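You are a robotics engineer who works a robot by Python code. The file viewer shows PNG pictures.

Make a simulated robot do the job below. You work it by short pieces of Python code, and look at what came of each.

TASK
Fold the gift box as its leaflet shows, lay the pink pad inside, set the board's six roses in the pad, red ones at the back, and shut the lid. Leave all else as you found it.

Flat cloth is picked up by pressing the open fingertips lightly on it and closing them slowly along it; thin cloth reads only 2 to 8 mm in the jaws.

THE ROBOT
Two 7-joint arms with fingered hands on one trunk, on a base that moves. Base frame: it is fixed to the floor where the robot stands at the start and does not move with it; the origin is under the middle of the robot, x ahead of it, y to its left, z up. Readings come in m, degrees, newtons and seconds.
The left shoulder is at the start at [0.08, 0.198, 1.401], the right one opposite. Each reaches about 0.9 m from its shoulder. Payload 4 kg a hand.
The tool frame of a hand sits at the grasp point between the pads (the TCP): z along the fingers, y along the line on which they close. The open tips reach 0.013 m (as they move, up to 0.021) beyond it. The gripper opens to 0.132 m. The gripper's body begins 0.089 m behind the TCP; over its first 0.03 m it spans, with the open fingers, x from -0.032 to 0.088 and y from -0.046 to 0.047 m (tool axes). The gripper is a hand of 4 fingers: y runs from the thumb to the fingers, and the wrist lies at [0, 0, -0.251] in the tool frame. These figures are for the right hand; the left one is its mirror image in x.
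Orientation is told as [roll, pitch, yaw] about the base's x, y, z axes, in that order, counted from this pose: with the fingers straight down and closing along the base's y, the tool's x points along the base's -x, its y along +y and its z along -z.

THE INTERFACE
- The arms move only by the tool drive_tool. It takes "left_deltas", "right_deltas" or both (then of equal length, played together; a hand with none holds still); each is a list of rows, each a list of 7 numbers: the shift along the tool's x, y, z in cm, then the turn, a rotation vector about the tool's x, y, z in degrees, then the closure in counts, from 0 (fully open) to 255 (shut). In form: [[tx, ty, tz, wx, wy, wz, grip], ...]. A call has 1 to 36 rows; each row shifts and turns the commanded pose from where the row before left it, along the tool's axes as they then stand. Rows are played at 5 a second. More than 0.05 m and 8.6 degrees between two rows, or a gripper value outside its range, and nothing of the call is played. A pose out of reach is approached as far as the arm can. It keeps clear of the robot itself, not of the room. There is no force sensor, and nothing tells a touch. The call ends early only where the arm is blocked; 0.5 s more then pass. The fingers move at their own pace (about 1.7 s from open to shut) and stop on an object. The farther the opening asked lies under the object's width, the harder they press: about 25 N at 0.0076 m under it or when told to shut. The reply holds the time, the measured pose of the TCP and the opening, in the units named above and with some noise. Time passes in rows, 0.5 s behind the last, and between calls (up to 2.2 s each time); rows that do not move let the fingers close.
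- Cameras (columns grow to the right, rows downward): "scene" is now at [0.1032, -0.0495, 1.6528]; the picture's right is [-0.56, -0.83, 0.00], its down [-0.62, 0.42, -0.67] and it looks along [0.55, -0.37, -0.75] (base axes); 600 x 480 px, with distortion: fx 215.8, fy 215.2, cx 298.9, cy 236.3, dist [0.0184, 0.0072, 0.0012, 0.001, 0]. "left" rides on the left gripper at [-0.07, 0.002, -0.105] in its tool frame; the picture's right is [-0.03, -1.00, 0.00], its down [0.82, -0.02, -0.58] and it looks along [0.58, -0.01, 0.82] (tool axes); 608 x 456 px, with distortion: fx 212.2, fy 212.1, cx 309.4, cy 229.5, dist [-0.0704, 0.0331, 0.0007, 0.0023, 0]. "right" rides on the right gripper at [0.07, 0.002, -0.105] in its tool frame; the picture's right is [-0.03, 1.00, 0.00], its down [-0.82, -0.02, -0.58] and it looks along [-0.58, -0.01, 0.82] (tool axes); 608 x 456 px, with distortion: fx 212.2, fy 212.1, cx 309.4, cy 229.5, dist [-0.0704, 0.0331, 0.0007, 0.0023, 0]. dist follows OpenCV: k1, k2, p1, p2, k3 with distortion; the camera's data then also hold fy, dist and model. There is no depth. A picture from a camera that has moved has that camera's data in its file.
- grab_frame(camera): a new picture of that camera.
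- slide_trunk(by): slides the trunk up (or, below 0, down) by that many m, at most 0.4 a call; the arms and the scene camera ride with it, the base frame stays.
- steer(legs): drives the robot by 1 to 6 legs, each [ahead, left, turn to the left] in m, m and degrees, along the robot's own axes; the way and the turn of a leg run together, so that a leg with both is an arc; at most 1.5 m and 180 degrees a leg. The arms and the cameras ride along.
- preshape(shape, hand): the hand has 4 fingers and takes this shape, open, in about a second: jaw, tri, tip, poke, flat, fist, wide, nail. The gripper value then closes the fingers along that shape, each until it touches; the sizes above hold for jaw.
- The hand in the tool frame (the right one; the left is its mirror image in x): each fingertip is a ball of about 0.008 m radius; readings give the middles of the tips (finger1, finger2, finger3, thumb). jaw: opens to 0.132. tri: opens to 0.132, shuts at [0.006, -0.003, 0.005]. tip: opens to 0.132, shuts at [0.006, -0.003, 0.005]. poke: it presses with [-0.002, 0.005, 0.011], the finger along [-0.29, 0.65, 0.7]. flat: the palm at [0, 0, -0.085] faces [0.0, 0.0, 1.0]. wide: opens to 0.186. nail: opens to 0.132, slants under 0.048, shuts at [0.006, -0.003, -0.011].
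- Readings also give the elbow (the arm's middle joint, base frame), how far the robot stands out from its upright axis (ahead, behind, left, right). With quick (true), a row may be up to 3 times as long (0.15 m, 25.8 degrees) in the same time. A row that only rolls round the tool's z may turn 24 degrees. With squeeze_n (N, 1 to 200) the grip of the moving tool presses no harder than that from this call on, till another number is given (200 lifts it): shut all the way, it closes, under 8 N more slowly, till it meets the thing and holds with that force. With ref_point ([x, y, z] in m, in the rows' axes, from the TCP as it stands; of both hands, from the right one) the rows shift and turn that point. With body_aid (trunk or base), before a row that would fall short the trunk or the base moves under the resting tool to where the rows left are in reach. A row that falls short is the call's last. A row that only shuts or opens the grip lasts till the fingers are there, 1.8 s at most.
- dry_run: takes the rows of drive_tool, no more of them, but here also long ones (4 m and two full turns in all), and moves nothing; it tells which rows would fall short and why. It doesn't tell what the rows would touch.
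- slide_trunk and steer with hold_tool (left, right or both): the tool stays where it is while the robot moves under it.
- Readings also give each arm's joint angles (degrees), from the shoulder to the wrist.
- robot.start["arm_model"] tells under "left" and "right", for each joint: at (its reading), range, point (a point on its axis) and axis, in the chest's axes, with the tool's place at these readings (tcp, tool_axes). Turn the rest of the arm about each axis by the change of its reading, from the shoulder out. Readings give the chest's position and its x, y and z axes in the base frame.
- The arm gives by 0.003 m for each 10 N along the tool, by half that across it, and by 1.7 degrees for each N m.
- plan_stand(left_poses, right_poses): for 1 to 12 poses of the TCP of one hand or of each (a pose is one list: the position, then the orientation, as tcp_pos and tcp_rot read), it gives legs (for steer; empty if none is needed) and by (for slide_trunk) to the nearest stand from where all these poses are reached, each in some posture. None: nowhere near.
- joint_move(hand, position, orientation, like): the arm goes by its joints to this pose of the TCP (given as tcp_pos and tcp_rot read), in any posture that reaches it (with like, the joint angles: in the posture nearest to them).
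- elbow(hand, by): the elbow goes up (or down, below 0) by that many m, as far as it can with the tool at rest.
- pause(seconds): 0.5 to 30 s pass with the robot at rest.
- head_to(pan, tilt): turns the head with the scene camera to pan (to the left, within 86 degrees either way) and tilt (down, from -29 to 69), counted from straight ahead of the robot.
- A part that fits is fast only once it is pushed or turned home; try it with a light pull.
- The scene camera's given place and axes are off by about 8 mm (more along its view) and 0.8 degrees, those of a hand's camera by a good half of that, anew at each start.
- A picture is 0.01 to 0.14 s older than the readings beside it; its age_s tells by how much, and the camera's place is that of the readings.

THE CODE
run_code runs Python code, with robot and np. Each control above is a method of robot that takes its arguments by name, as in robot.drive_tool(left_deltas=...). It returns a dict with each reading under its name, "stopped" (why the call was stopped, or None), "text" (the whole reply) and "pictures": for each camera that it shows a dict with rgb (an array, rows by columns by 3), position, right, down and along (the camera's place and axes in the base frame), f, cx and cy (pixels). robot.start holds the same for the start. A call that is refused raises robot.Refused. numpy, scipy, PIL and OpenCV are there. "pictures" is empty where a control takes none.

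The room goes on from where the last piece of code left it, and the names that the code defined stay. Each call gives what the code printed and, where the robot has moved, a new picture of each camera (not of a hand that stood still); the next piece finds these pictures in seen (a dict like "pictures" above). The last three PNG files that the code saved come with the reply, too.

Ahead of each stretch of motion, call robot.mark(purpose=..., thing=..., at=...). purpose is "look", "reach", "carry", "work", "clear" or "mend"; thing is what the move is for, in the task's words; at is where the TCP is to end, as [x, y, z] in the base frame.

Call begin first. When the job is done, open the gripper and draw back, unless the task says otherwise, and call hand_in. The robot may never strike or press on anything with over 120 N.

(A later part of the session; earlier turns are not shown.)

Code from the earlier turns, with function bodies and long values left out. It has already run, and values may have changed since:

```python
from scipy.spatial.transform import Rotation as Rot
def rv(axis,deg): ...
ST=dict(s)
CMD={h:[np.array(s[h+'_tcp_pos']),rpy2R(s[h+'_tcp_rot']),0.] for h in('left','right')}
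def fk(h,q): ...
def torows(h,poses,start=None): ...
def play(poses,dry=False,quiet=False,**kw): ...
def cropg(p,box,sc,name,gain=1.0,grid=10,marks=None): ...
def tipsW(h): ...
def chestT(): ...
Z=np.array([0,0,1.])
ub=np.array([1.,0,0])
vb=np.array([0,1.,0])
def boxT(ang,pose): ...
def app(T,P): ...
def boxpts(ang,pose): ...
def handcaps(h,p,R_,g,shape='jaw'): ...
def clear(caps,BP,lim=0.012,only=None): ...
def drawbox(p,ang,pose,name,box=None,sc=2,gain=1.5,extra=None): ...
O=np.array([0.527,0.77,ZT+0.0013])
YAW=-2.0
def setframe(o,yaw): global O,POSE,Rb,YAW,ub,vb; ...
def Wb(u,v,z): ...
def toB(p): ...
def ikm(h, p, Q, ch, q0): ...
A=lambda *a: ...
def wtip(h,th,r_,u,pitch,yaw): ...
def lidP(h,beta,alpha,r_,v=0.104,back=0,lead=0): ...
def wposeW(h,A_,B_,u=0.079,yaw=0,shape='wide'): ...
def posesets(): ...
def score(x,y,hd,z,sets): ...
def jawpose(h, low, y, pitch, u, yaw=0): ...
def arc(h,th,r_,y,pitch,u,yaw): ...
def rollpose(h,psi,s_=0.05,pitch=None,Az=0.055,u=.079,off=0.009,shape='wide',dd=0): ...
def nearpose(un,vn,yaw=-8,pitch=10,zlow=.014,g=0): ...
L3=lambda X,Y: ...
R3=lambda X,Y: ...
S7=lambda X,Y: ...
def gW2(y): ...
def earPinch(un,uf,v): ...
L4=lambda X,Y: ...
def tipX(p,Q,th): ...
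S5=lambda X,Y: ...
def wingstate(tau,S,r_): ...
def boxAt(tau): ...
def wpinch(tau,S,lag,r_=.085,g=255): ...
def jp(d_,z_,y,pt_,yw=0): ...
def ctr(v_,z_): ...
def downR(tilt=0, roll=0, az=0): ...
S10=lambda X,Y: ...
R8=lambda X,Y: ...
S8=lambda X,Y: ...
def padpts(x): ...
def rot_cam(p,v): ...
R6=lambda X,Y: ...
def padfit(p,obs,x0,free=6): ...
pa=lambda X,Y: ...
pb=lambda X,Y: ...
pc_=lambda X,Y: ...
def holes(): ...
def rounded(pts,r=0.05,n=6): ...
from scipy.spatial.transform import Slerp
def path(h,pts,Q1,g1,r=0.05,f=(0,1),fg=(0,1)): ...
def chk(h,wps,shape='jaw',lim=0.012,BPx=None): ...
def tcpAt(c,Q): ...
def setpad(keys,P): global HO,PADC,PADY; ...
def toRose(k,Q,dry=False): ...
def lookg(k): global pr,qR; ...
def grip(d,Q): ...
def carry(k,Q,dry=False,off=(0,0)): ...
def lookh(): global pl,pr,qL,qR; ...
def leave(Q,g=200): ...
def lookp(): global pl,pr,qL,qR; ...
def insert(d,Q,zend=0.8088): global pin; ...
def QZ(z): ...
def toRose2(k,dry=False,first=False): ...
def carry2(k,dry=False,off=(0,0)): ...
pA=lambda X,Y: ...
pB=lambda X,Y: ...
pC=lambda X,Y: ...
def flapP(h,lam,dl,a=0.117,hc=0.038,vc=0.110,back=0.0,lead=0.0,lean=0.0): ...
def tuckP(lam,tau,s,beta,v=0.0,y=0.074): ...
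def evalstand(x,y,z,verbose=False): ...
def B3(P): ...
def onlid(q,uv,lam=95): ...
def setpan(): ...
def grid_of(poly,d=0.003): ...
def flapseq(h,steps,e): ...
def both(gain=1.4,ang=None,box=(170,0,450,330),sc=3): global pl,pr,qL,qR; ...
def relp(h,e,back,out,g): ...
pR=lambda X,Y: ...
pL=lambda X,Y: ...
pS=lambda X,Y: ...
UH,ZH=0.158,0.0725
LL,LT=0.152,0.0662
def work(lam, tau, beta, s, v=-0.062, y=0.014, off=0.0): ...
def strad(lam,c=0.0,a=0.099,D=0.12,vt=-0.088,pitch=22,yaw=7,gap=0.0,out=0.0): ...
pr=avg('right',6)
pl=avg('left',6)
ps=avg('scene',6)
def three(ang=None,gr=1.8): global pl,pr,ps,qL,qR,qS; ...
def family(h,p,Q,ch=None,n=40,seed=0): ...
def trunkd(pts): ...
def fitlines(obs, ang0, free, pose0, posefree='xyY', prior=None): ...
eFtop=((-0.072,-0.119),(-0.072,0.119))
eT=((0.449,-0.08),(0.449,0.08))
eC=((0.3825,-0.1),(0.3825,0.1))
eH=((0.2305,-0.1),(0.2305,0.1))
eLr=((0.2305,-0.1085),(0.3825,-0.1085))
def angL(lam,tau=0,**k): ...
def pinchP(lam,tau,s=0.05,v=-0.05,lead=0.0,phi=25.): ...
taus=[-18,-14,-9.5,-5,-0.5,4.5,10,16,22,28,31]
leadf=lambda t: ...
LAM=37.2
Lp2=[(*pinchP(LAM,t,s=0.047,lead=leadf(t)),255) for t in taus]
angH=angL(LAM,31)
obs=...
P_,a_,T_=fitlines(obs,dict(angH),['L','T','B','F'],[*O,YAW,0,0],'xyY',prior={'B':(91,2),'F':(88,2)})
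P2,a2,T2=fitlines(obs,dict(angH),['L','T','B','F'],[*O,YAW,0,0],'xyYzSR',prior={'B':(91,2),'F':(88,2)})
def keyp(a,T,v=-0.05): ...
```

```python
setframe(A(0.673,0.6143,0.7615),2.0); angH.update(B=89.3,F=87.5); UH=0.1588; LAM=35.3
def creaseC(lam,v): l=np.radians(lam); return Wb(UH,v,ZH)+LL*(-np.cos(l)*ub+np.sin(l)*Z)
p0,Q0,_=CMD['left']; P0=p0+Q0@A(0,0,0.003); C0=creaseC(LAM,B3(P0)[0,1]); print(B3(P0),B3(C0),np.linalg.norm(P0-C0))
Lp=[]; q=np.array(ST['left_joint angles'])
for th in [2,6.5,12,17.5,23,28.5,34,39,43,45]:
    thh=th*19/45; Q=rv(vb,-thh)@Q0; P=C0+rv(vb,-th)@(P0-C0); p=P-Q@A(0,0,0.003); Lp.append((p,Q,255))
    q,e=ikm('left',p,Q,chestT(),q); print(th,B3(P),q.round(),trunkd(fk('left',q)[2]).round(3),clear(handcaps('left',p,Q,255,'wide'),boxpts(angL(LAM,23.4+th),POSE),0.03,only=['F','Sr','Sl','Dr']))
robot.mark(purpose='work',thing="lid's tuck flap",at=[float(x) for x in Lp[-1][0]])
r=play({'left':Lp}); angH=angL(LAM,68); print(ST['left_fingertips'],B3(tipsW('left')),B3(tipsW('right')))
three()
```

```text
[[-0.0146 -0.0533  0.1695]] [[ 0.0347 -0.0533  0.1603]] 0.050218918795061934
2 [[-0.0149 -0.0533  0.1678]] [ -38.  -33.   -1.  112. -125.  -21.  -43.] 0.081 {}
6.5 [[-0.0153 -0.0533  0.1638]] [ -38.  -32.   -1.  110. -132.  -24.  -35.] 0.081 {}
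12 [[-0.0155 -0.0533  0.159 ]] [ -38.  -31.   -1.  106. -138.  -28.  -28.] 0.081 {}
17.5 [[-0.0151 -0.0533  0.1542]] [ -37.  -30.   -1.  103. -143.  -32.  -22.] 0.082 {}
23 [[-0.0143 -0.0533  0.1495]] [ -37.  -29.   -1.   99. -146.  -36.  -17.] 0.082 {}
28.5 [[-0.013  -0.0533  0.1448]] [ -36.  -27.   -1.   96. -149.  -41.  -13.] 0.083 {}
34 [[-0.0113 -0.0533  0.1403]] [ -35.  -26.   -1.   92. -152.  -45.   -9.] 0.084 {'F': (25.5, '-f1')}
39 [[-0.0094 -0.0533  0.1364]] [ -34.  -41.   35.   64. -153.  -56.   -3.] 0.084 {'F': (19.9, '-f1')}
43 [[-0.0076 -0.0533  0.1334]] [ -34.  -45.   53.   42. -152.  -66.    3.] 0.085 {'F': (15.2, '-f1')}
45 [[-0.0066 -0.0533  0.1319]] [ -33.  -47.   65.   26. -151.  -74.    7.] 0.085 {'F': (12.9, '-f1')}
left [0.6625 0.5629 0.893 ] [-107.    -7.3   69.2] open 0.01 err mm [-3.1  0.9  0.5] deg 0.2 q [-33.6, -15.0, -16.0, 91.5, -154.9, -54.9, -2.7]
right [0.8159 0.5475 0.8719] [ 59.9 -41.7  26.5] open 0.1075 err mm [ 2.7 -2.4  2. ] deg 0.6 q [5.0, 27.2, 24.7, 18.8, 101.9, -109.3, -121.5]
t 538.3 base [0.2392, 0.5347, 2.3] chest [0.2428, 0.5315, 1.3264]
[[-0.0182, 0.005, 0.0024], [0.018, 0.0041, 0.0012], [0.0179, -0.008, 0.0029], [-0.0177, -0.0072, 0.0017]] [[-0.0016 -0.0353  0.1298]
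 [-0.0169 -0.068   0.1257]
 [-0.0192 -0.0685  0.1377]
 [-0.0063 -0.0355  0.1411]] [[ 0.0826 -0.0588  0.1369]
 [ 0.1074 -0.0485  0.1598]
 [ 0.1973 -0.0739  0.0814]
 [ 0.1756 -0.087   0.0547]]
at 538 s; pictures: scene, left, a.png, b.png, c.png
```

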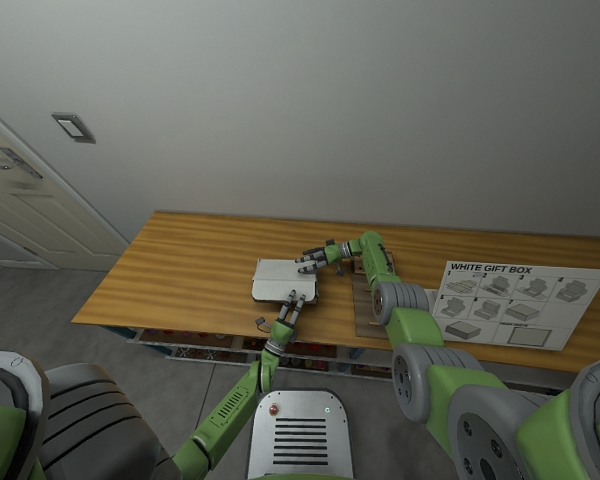

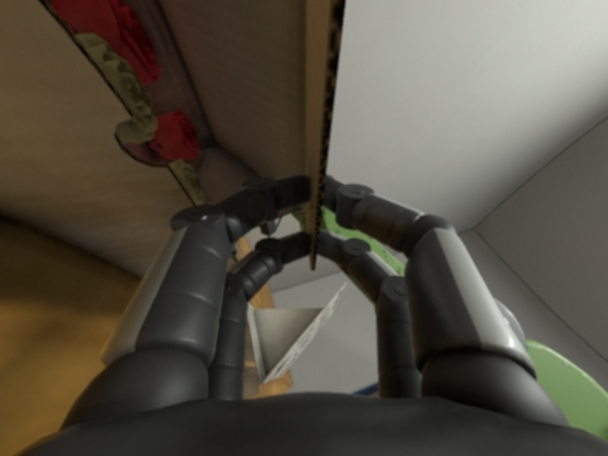

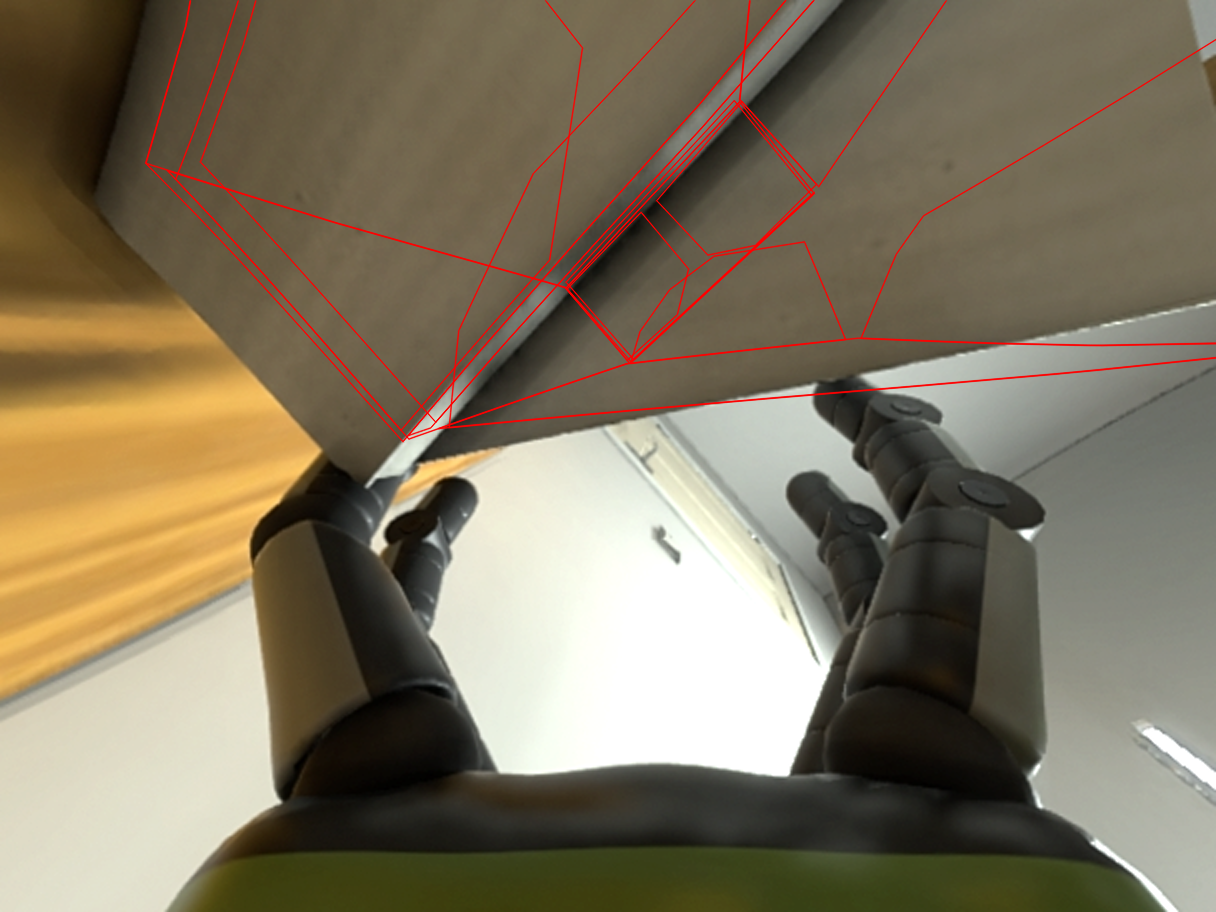

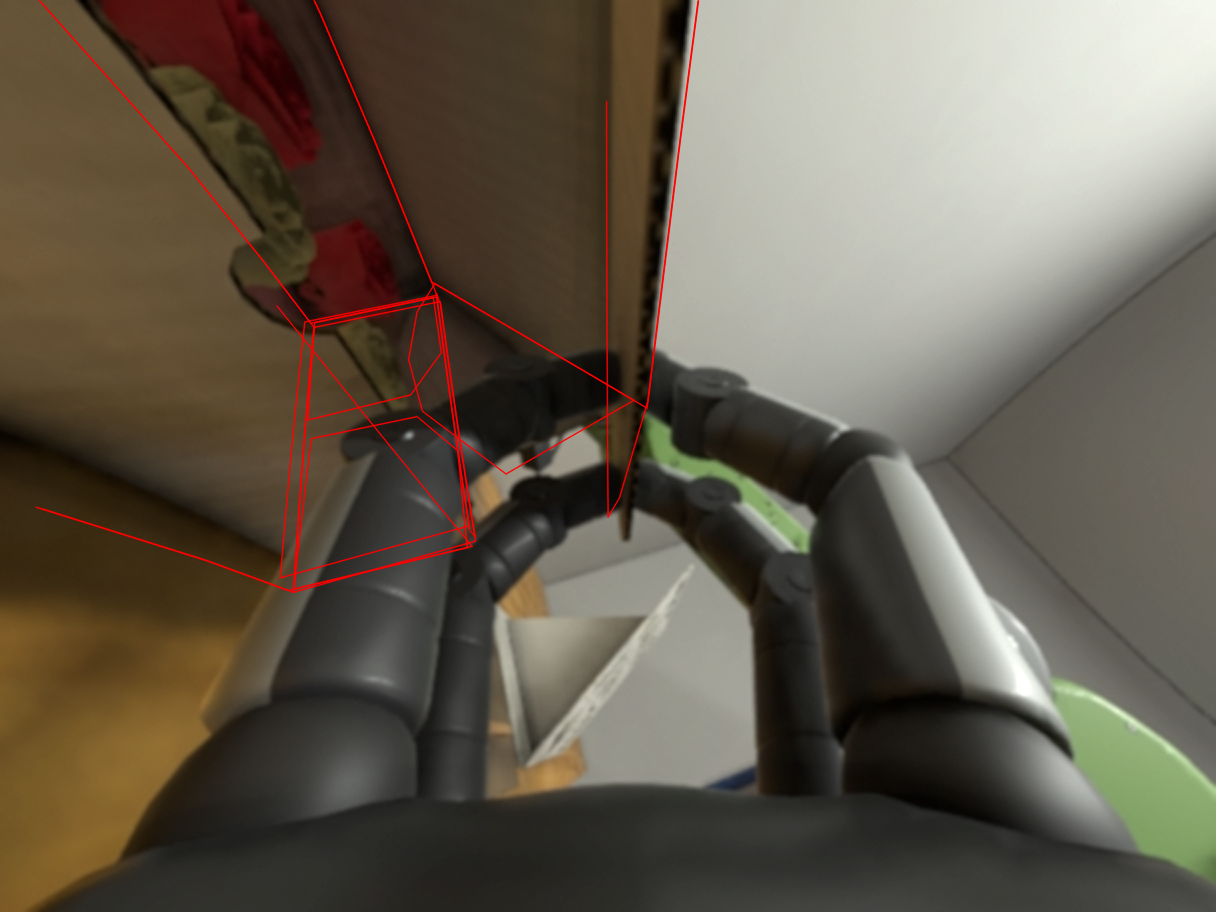

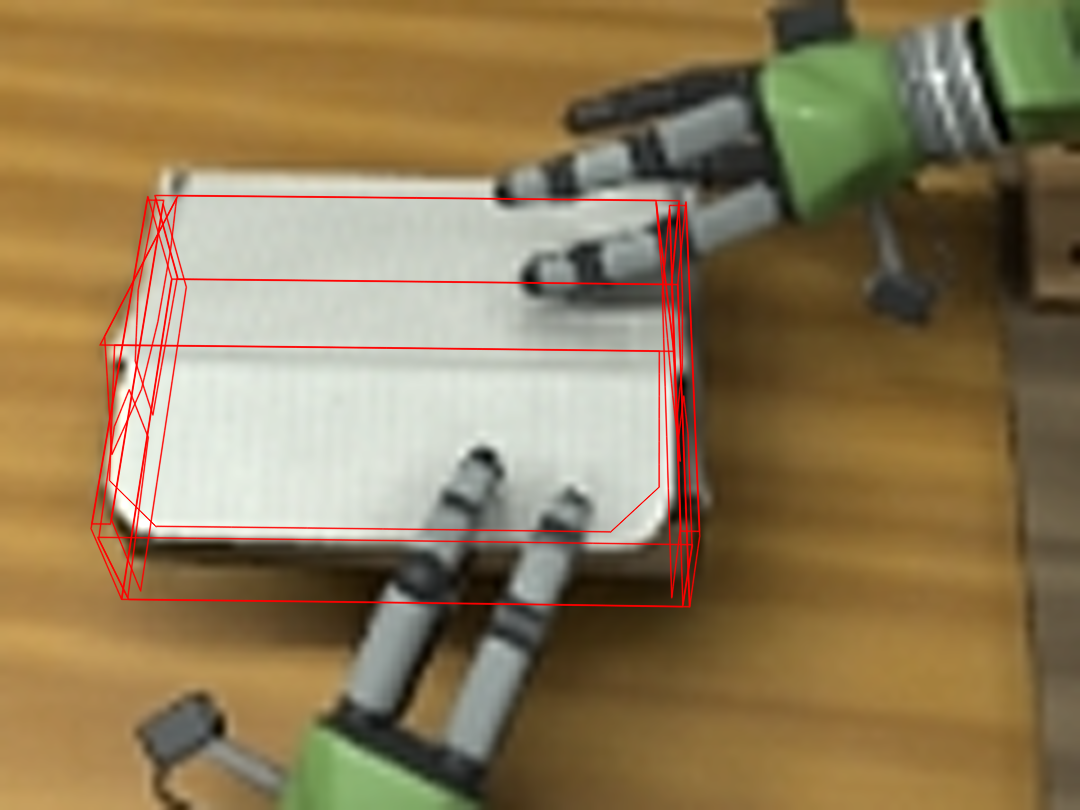

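```python
cropg(pr,(20,0,608,270),2,'a.png',1.9,20)
cropg(pl,(0,0,400,300),3,'b.png',2.2,20)
cropg(ps,(240,250,330,320),12,'c.png',1.3,10)
print(ST['right_fingertips'])
```

```text
[[0.0177, 0.0623, 0.0053], [-0.0176, 0.0612, 0.0048], [-0.0186, -0.0608, 0.0057], [0.0179, -0.065, 0.0048]]
at 538 s; pictures: a.png, b.png, c.png
```

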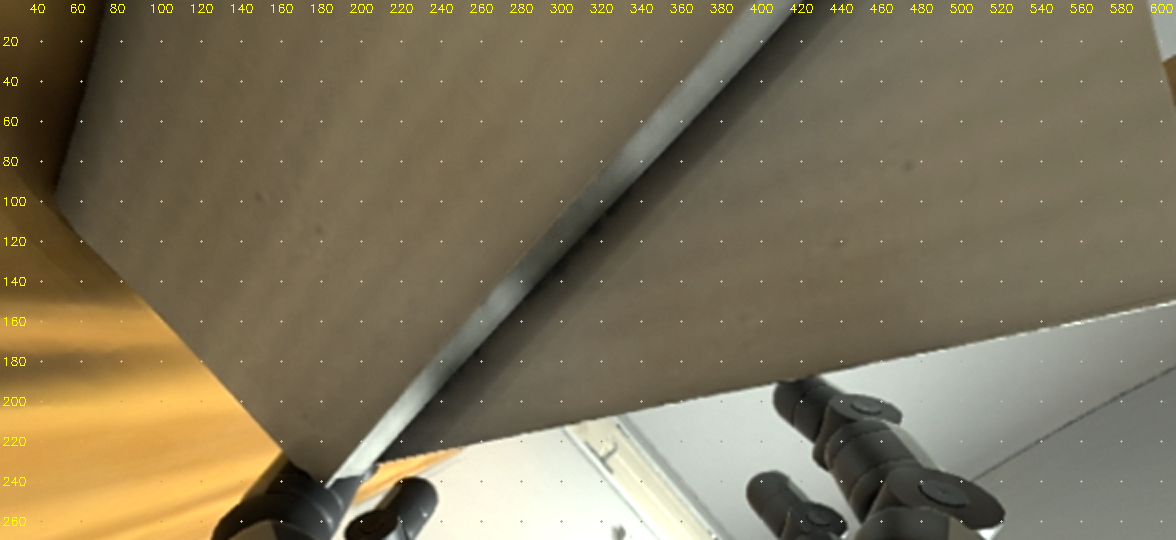

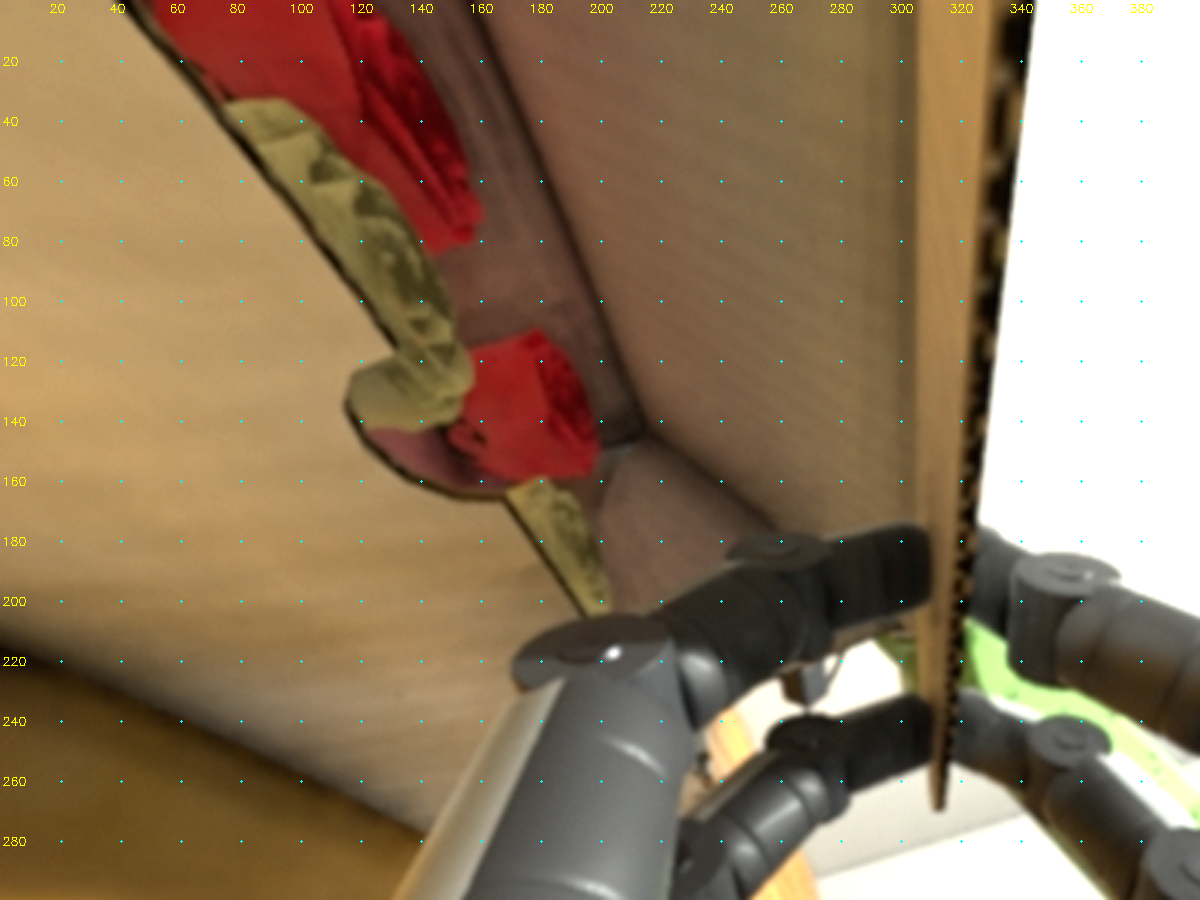

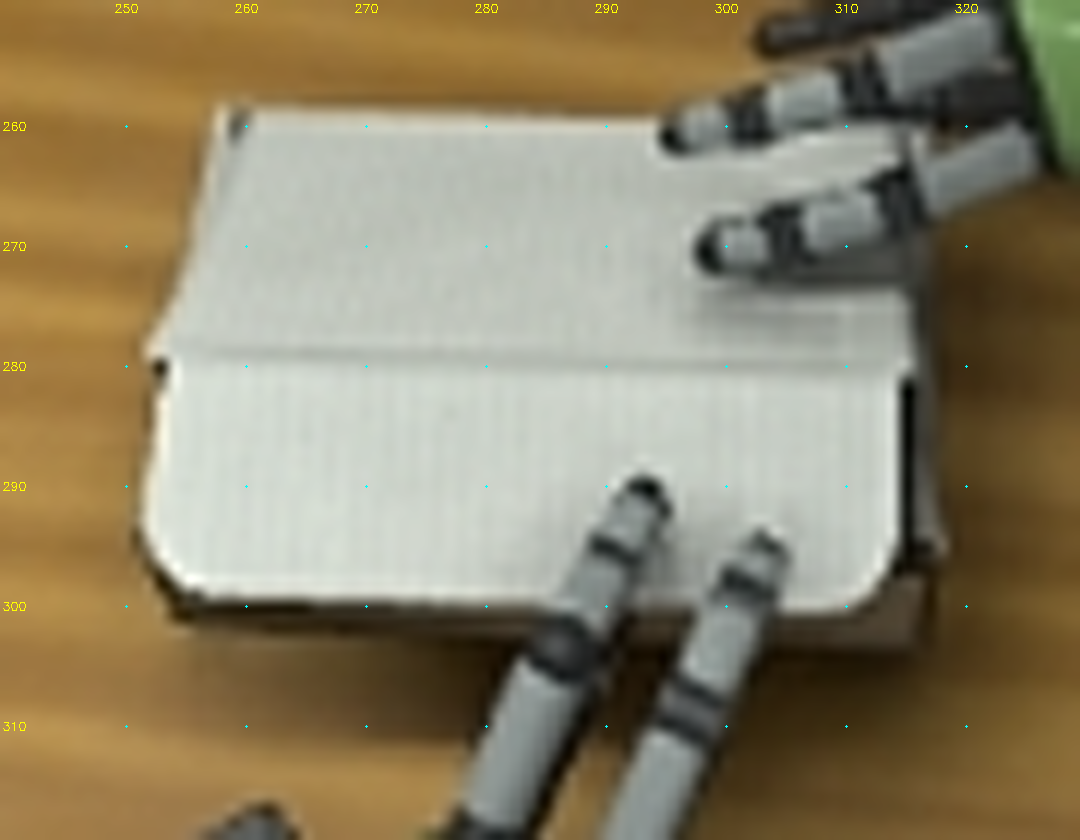

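```python
eFbo=((0,-0.119,-0.0013),(0,0.119,-0.0013)); eHi=((0.2305,-0.1,0.0013),(0.2305,0.1,0.0013)); eCi=((0.3825,-0.1,0.0013),(0.3825,0.1,0.0013)); eSto=((0,-0.1963,-0.0013),(0.158,-0.1963,-0.0013))
obs=[(pr,'Sr',((0.158,-0.122,-0.0013),),[(47,101)]),(pr,'Sr',((0.158,-0.1963,-0.0013),),[(183,243)]),(pr,'Sr',eSto,[(388,0),(262,149)]),
     (pr,'L',eLr,[(215,230),(380,195),(600,151)]),
     (pl,'F',eFtop,[(44,3),(90,60),(128,110),(190,198)]),(pl,'F',eFbo,[(5,215),(70,243),(135,273)]),(pl,'T',eT,[(337,5),(328,100),(321,170)]),
     (pl,'L',eHi,[(160,3),(187,70),(213,138)]),(pl,'L',eCi,[(305,5),(305,100),(305,165)]),
     (ps,'L',eC,[(256,279),(310,280.3)]),(ps,'L',eH,[(262,258.8),(292,259.8)]),(ps,'T',eT,[(257,299),(308,300.6)]),(ps,'F',((-0.072,-0.119),),[(317,296)])]
P_,a_,T_=fitlines(obs,dict(angH,L=62,T=45),['L','T','B','F'],[*O,YAW,0,0],'xyY',prior={'B':(90,3),'F':(88,2)})
P2,a2,T2=fitlines(obs,dict(angH,L=62,T=45),['L','T','B','F'],[*O,YAW,0,0],'xyYzSR',prior={'B':(90,3),'F':(88,2)})
keyp(a_,T_); keyp(a2,T2)
drawbox(pr,a2,T2,'a.png',None,2,1.8); drawbox(pl,a2,T2,'b.png',(0,0,400,300),3,2.0); drawbox(ps,a2,T2,'c.png',(240,250,330,320),12,1.3)
```

```text
pose [0.6867 0.6137 0.7615 1.3368 0.     0.    ] {'L': 63.3, 'T': 41.8, 'B': 88.0, 'F': 87.5} lam 28.7 
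res [[-0.1, 1.5], [-2.0, -0.2], [3.1, -0.3], [0.4, -0.2, 0.5], [0.1, -0.2, -0.1, -0.1], [3.0, 2.2, 2.3], [0.3, 0.1, -0.6], [0.2, -0.6, -1.5], [-0.4, -0.1, 0.1], [-0.5, -0.6], [-0.6, -0.8], [-0.7, -0.9], [-0.3, 0.4]]
pose [ 0.6867  0.6137  0.7615  1.3724  0.0693 -0.0211] {'L': 63.2, 'T': 41.8, 'B': 88.1, 'F': 87.3} lam 28.7 
res [[-0.1, 1.5], [-2.2, -0.2], [3.2, -0.3], [0.6, -0.2, 0.4], [0.1, -0.2, -0.1, -0.1], [2.9, 2.1, 2.2], [0.3, 0.1, -0.6], [0.3, -0.5, -1.5], [-0.3, -0.0, 0.2], [-0.5, -0.6], [-0.5, -0.8], [-0.7, -0.9], [-0.3, 0.4]]
H [[ 0.1736 -0.0529  0.0725]] C [[ 0.0403 -0.0514  0.1454]] E [[-0.0245 -0.0506  0.1304]] Ftop [[ 0.0099 -0.051   0.0719]]
H [[ 0.1736 -0.0528  0.0723]] C [[ 0.0404 -0.0513  0.1454]] E [[-0.0244 -0.0506  0.1304]] Ftop [[ 0.0099 -0.051   0.072 ]]
at 538 s; pictures: a.png, b.png, c.png
```

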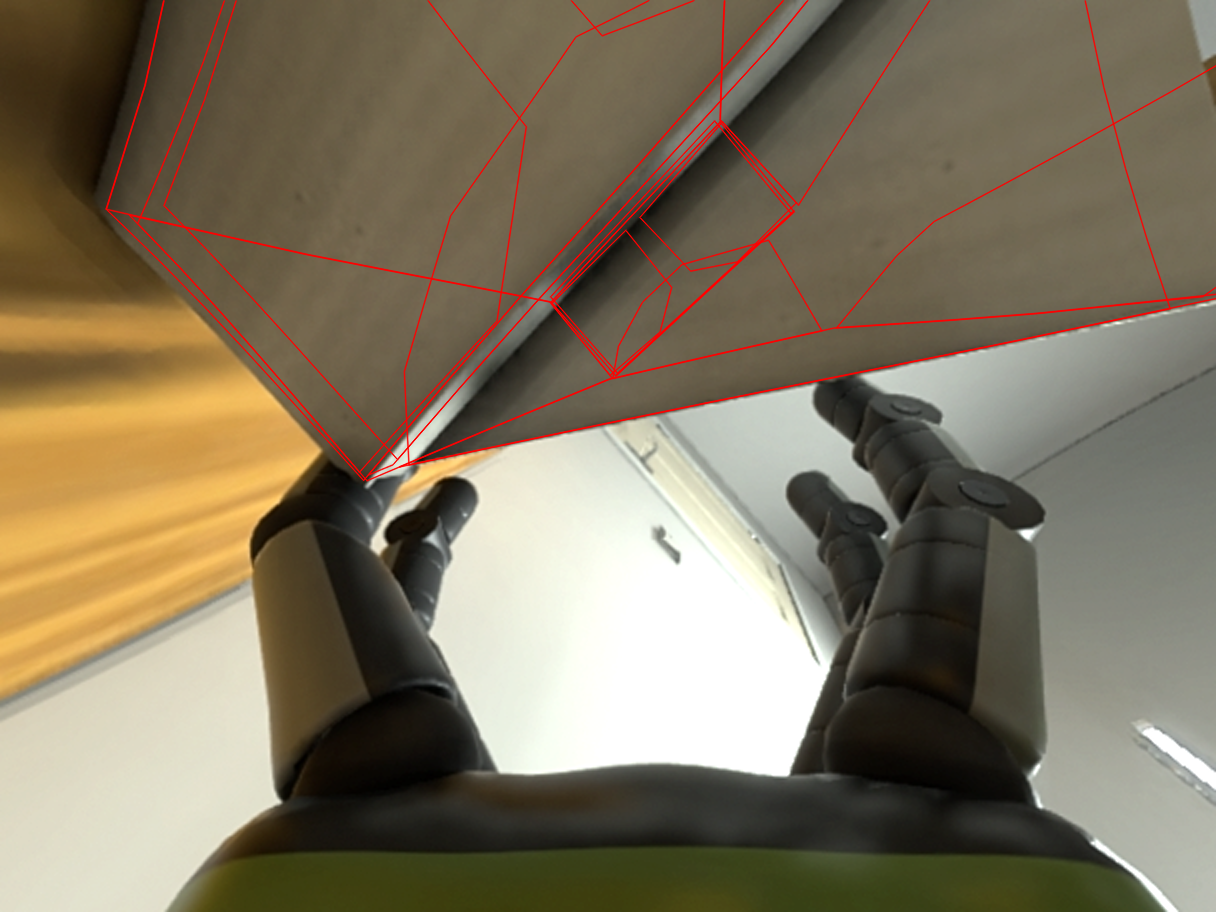

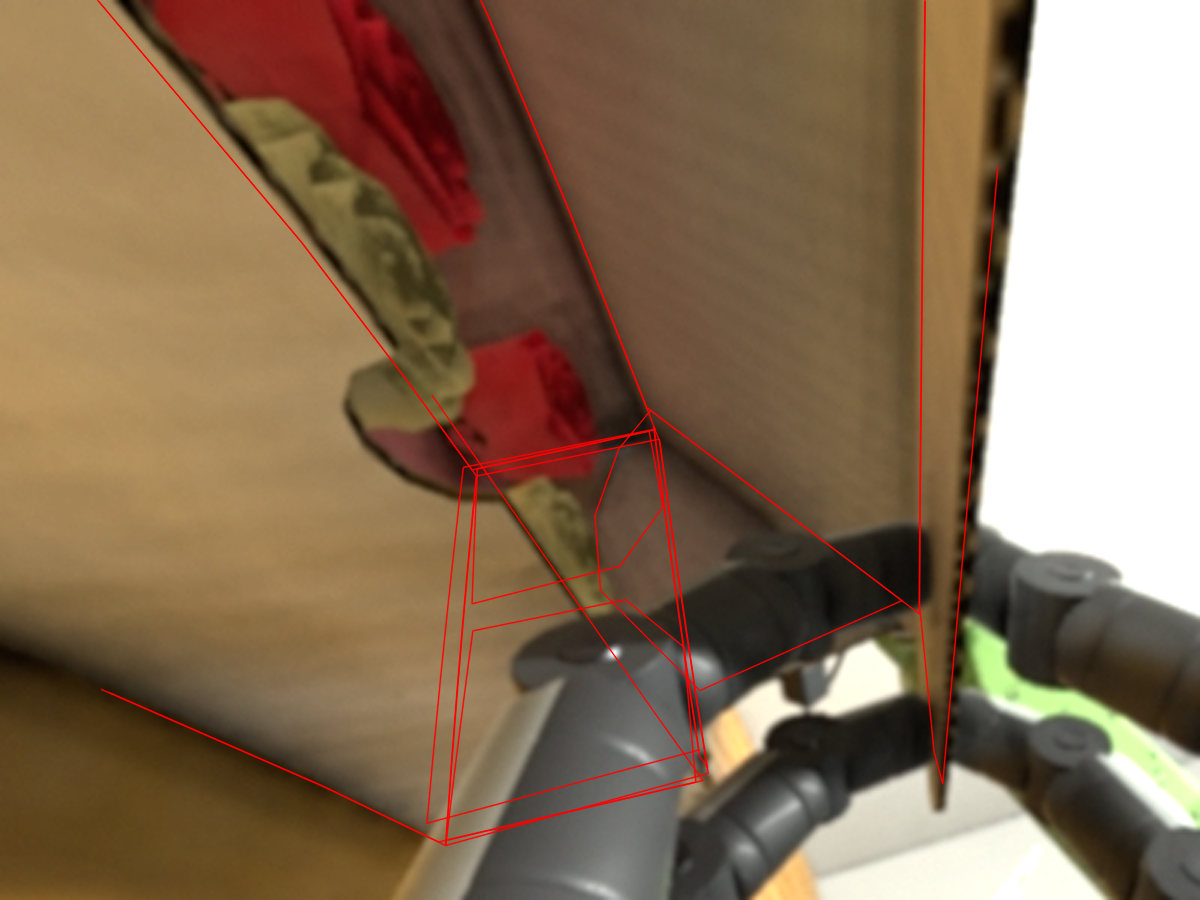

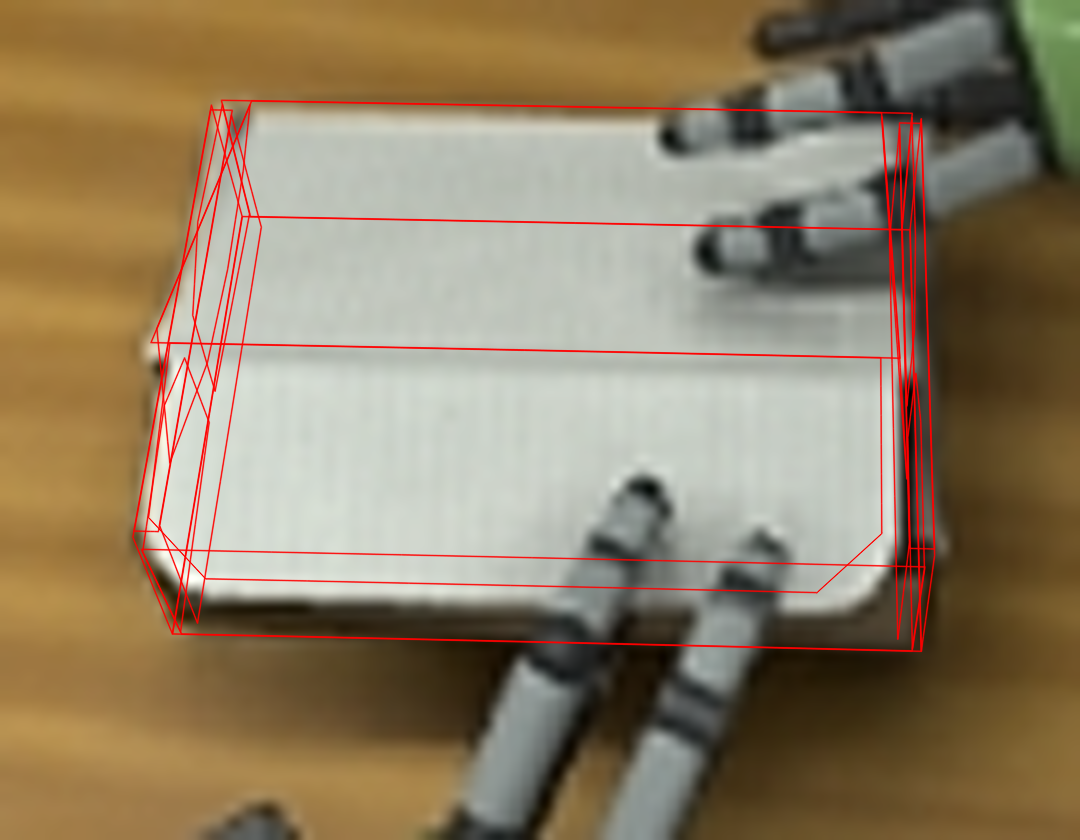

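```python
setframe(A(0.6867,0.6137,0.7615),1.35); angH.update(B=88.5,F=87.5); UH=0.160
def handQ(beta,phi=25.):
    b=np.radians(beta); z0=np.cos(b)*ub-np.sin(b)*Z; y=np.cross(z0,-vb); f=np.radians(phi); z=np.cos(f)*z0-np.sin(f)*vb
    return np.column_stack([np.cross(y,z),y,z]),z0
def groove(u,z,beta,v=-0.065,phi=25.):
    Q,z0=handQ(beta,phi); return Wb(u,v,z)-0.0065*z0-Q@A(-0.018,0,0.004),Q
p0,Q0,_=CMD['left']; print(B3(p0+Q0@A(-0.018,0,0.004)),B3(tipsW('left')))
pG,QG=groove(-0.060,0.180,25)
sl=Slerp([0,1],Rot.from_matrix([Q0,QG])); M0=p0+Q0@A(-0.018,0,0.004); MG=pG+QG@A(-0.018,0,0.004); m0=B3(M0)[0]; mg=B3(MG)[0]; print(m0,mg)
keys=[(0.0,-0.002,0.001,0.0,244),(0.06,-0.005,0.003,0.0,232),(0.18,-0.011,0.008,0.0,226),(0.32,-0.020,0.014,0.03,226),(0.46,-0.030,0.021,0.15,226),(0.6,-0.040,0.029,0.35,226),(0.74,-0.047,0.037,0.6,228),(0.88,-0.050,0.044,0.85,240),(0.97,mg[0]-m0[0],mg[2]-m0[2]-0.001,0.97,255),(1,mg[0]-m0[0],mg[2]-m0[2],1,255)]
Lp=[]; q=np.array(ST['left_joint angles'])
for f,du,dz,fv,g in keys:
    Q=sl(f).as_matrix(); M=Wb(m0[0]+du,m0[1]+fv*(mg[1]-m0[1]),m0[2]+dz); p=M-Q@A(-0.018,0,0.004); Lp.append((p,Q,g))
    q,e=ikm('left',p,Q,chestT(),q); cl=handcaps('left',p,Q,g,'wide')
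    print(B3(M),q.round(),trunkd(fk('left',q)[2]).round(3),clear(cl,boxpts(angL(29,42),POSE),0.03,only=['F']),[clear(cl,boxpts(angL(l,t),POSE),0.03,only=['T']).get('T') for l,t in((31,33),(33,22),(33,8))])
print(np.array(torows('left',Lp)).round(1))
```

```text
[[-0.0122 -0.0362  0.1345]] [[-0.0149 -0.0344  0.1298]
 [-0.0298 -0.0672  0.1257]
 [-0.0321 -0.0678  0.1377]
 [-0.0196 -0.0346  0.1411]]
[-0.0122 -0.0362  0.1345] [-0.0659 -0.065   0.1827]
[[-0.0142 -0.0362  0.1355]] [ -34.  -37.   31.   62. -154.  -60.   -0.] 0.085 {'F': (25.4, '-f2')} [(-8.5, '-t3'), (2.8, '-t2'), (18.7, '-t2')]
[[-0.0172 -0.0362  0.1375]] [ -35.  -42.   39.   60. -152.  -57.   -2.] 0.084 {'F': (28.7, '-f2')} [(-8.2, '+t3'), (-0.7, '-t2'), (14.9, '-t2')]
[[-0.0232 -0.0362  0.1425]] [ -37.  -28.   -1.   96. -149.  -41.  -13.] 0.082 {} [(1.3, '+t3'), (-5.1, '-t3'), (10.9, '-t3')]
[[-0.0322 -0.0371  0.1485]] [ -40.  -32.   -1.  104. -138.  -32.  -26.] 0.079 {} [(9.1, '-t3'), (-7.4, '-t3'), (8.1, '-t3')]
[[-0.0422 -0.0405  0.1555]] [ -44.  -35.   -1.  112. -116.  -26.  -48.] 0.075 {} [(4.0, '-f3'), (2.2, '-t3'), (8.1, '-t3')]
[[-0.0522 -0.0463  0.1635]] [-48. -40.   4. 117. -87. -26. -73.] 0.068 {} [(9.7, '-f3'), (13.3, '-t3'), (13.5, '-t3')]
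[[-0.0592 -0.0535  0.1715]] [-50. -42.   6. 123. -60. -30. -96.] 0.064 {} [(18.6, '-f3'), (21.8, '-t3'), (19.1, '-t3')]
[[-0.0622 -0.0607  0.1785]] [ -51.  -44.   11.  125.  -39.  -35. -111.] 0.064 {} [(25.3, '-f3'), (24.7, '-t3'), (21.5, '-t3')]
[[-0.0659 -0.0641  0.1817]] [ -50.  -45.   15.  126.  -28.  -40. -117.] 0.065 {} [None, (26.3, '-t3'), (25.1, '-t3')]
[[-0.0659 -0.065   0.1827]] [ -50.  -46.   16.  127.  -24.  -42. -120.] 0.066 {} [None, (26.7, '-t3'), (25.1, '-t3')]
[[  0.1  -0.2  -0.1  -0.    0.   -0.  244. ]
 [  0.1  -0.3  -0.2  -2.4   0.1  -1.1 232. ]
 [  0.2  -0.7  -0.4  -4.7   0.2  -2.1 226. ]
 [  0.4  -0.9  -0.7  -5.5   0.3  -2.5 226. ]
 [  0.7  -0.9  -0.7  -5.5   0.3  -2.5 226. ]
 [  0.9  -0.9  -0.7  -5.5   0.3  -2.5 226. ]
 [  1.   -0.8  -0.4  -5.5   0.3  -2.5 228. ]
 [  0.8  -0.7  -0.1  -5.5   0.3  -2.5 240. ]
 [  0.5  -0.3  -0.3  -3.6   0.2  -1.6 255. ]
 [  0.1  -0.1  -0.   -1.2   0.1  -0.5 255. ]]
at 538 s; pictures: none, as the robot has not moved
```

```python
PHI=30.; VG=-0.06
pG,QG=groove(-0.057,0.178,25,v=VG,phi=PHI)
sl=Slerp([0,1],Rot.from_matrix([Q0,QG])); MG=pG+QG@A(-0.018,0,0.004); mg=B3(MG)[0]
keys=[(0.0,-0.002,0.001,0.0,244),(0.06,-0.005,0.003,0.0,232),(0.18,-0.011,0.008,0.0,226),(0.32,-0.020,0.014,0.03,226),(0.46,-0.030,0.021,0.15,226),(0.6,-0.039,0.029,0.35,226),(0.74,-0.045,0.036,0.6,230),(0.88,-0.049,0.042,0.85,243),(0.97,mg[0]-m0[0],mg[2]-m0[2]-0.001,0.97,255),(1,mg[0]-m0[0],mg[2]-m0[2],1,255)]
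Lp=[]
for f,du,dz,fv,g in keys:
    Q=sl(f).as_matrix(); M=Wb(m0[0]+du,m0[1]+fv*(mg[1]-m0[1]),m0[2]+dz); Lp.append((M-Q@A(-0.018,0,0.004),Q,g))
robot.mark(purpose='reach',thing="edge of the lid's tuck flap",at=[float(x) for x in pG])
r=play({'left':Lp}); angH=angL(32,22); print(ST['left_fingertips'],B3(tipsW('left')),B3(tipsW('right')),ST['right_fingertips'])
three()
```

```text
left [0.6111 0.5391 0.9471] [-68.   12.3  63.6] open 0.0 err mm [-3.2  0.7 -0.4] deg 0.2 q [-39.3, -49.9, 18.8, 124.8, -4.5, -29.6, -146.4]
right [0.8126 0.5489 0.8712] [ 60.3 -41.   25.8] open 0.1068 err mm [-0.6 -1.   1.3] deg 0.3 q [5.0, 26.2, 25.6, 19.0, 101.9, -109.1, -120.6]
t 541.8 base [0.2392, 0.5347, 2.3] chest [0.2428, 0.5318, 1.3264]
[[-0.0184, 0.0031, 0.0046], [0.0175, 0.005, 0.0055], [0.0182, -0.0045, 0.0049], [-0.0175, -0.0061, 0.005]] [[-0.0667 -0.0592  0.1772]
 [-0.0831 -0.0907  0.1828]
 [-0.0799 -0.091   0.1918]
 [-0.0629 -0.0602  0.1856]] [[ 0.0667 -0.055   0.1369]
 [ 0.0918 -0.0446  0.1596]
 [ 0.1808 -0.0697  0.0799]
 [ 0.155  -0.0817  0.0551]] [[0.0177, 0.0623, 0.0053], [-0.0176, 0.0612, 0.0048], [-0.0186, -0.0608, 0.0057], [0.0191, -0.061, 0.0056]]
at 542 s; pictures: scene, left, a.png, b.png, c.png
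```

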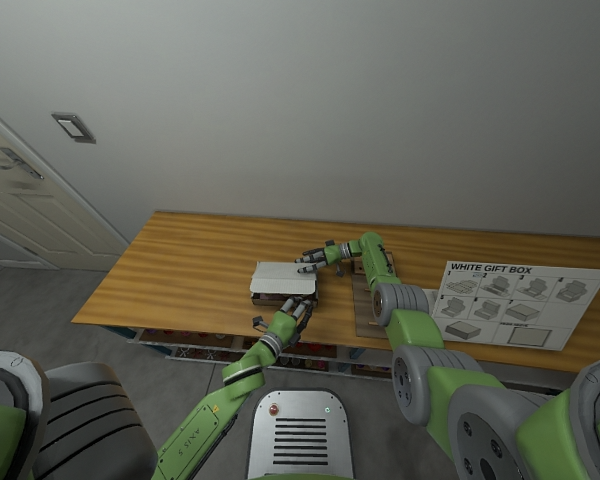

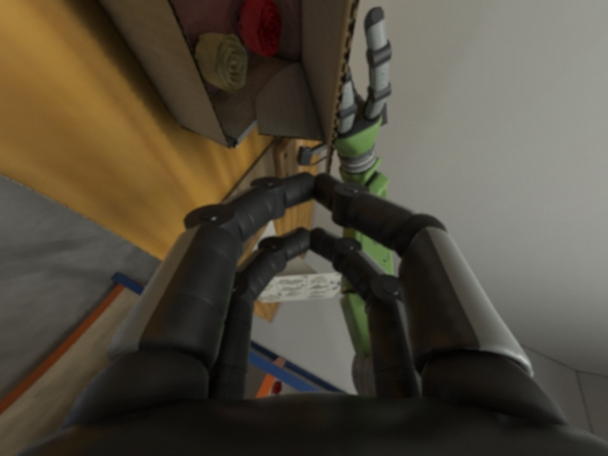

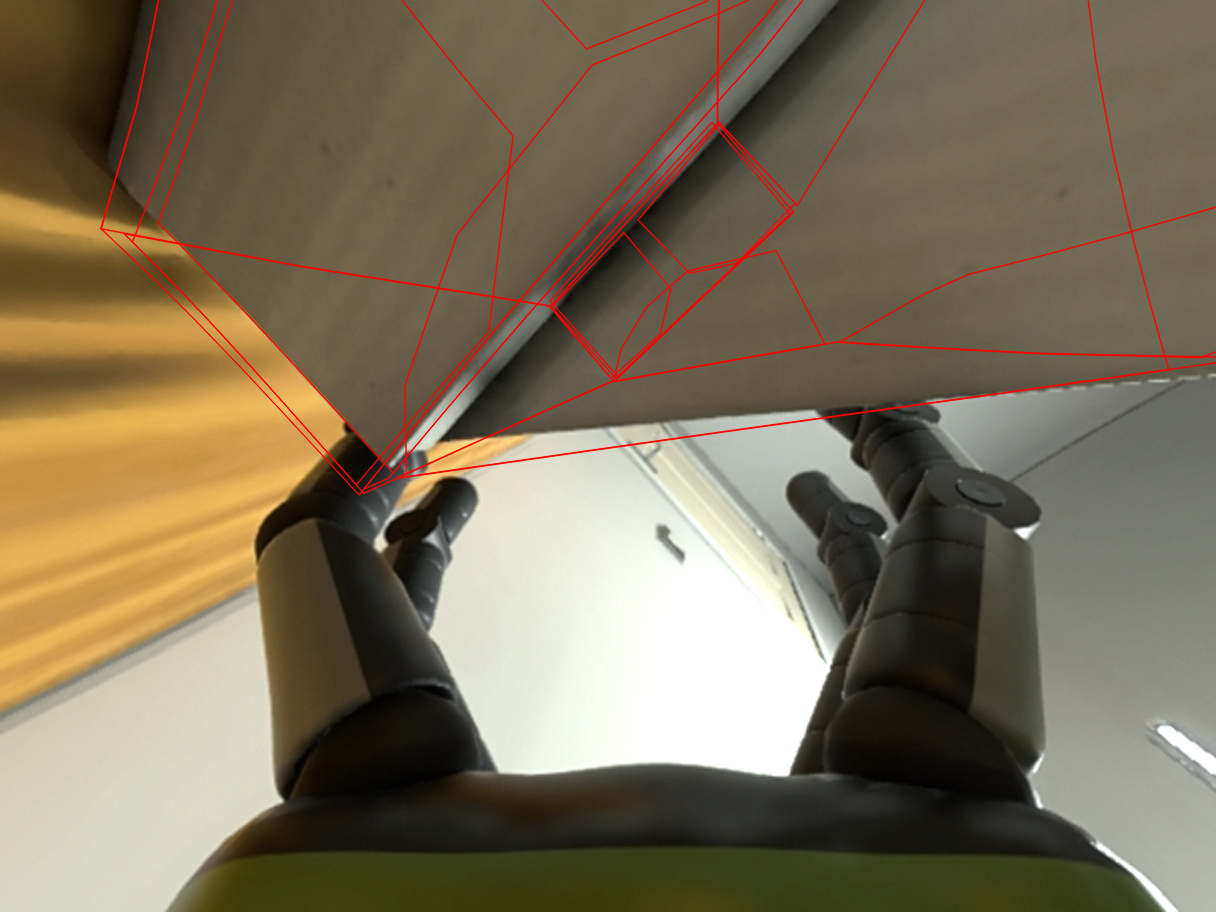

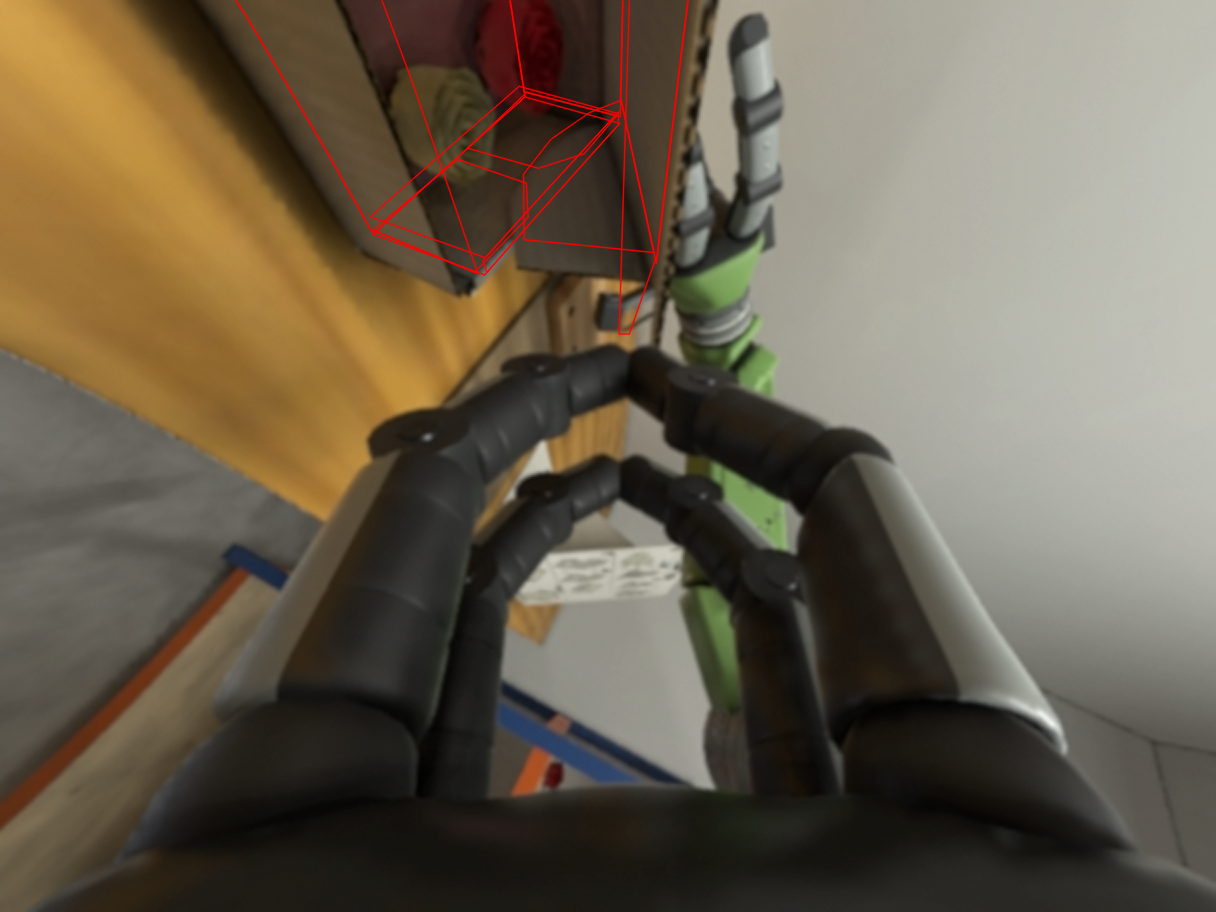

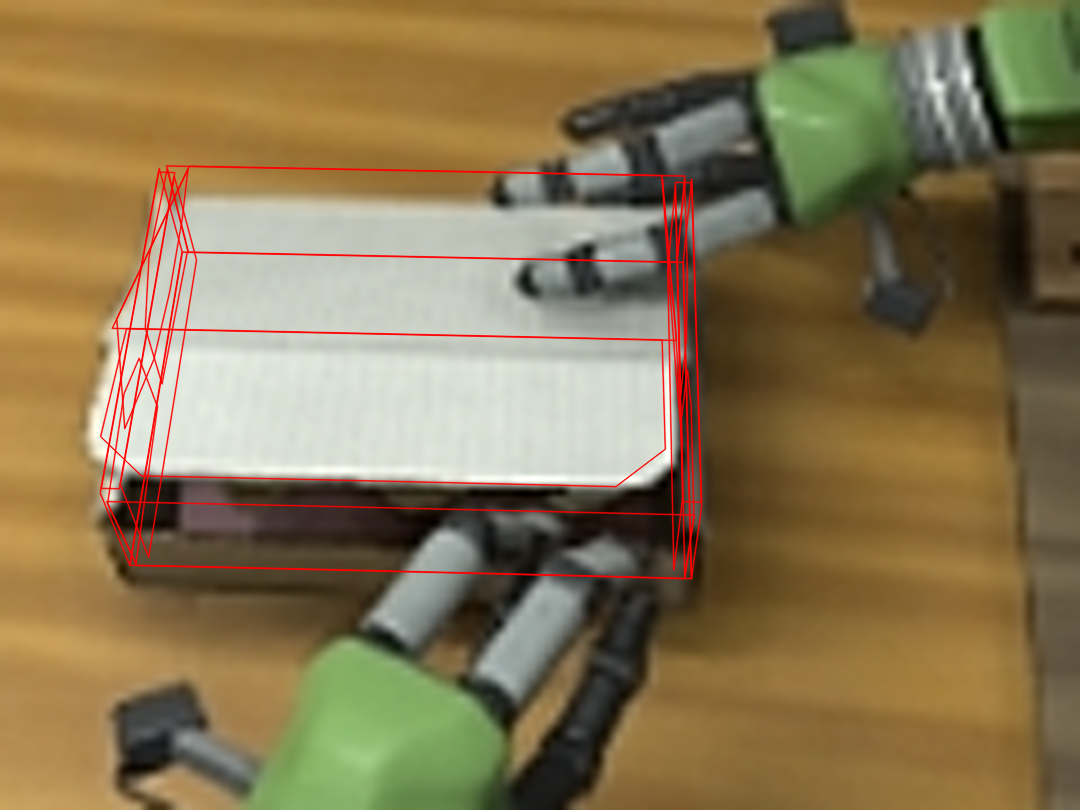

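```python
cropg(pr,(20,0,608,270),2,'a.png',1.9,20)
cropg(pl,(90,0,400,220),4,'b.png',2.0,20)
cropg(ps,(240,250,330,320),12,'c.png',1.3,10)
```

```text
at 542 s; pictures: a.png, b.png, c.png
```

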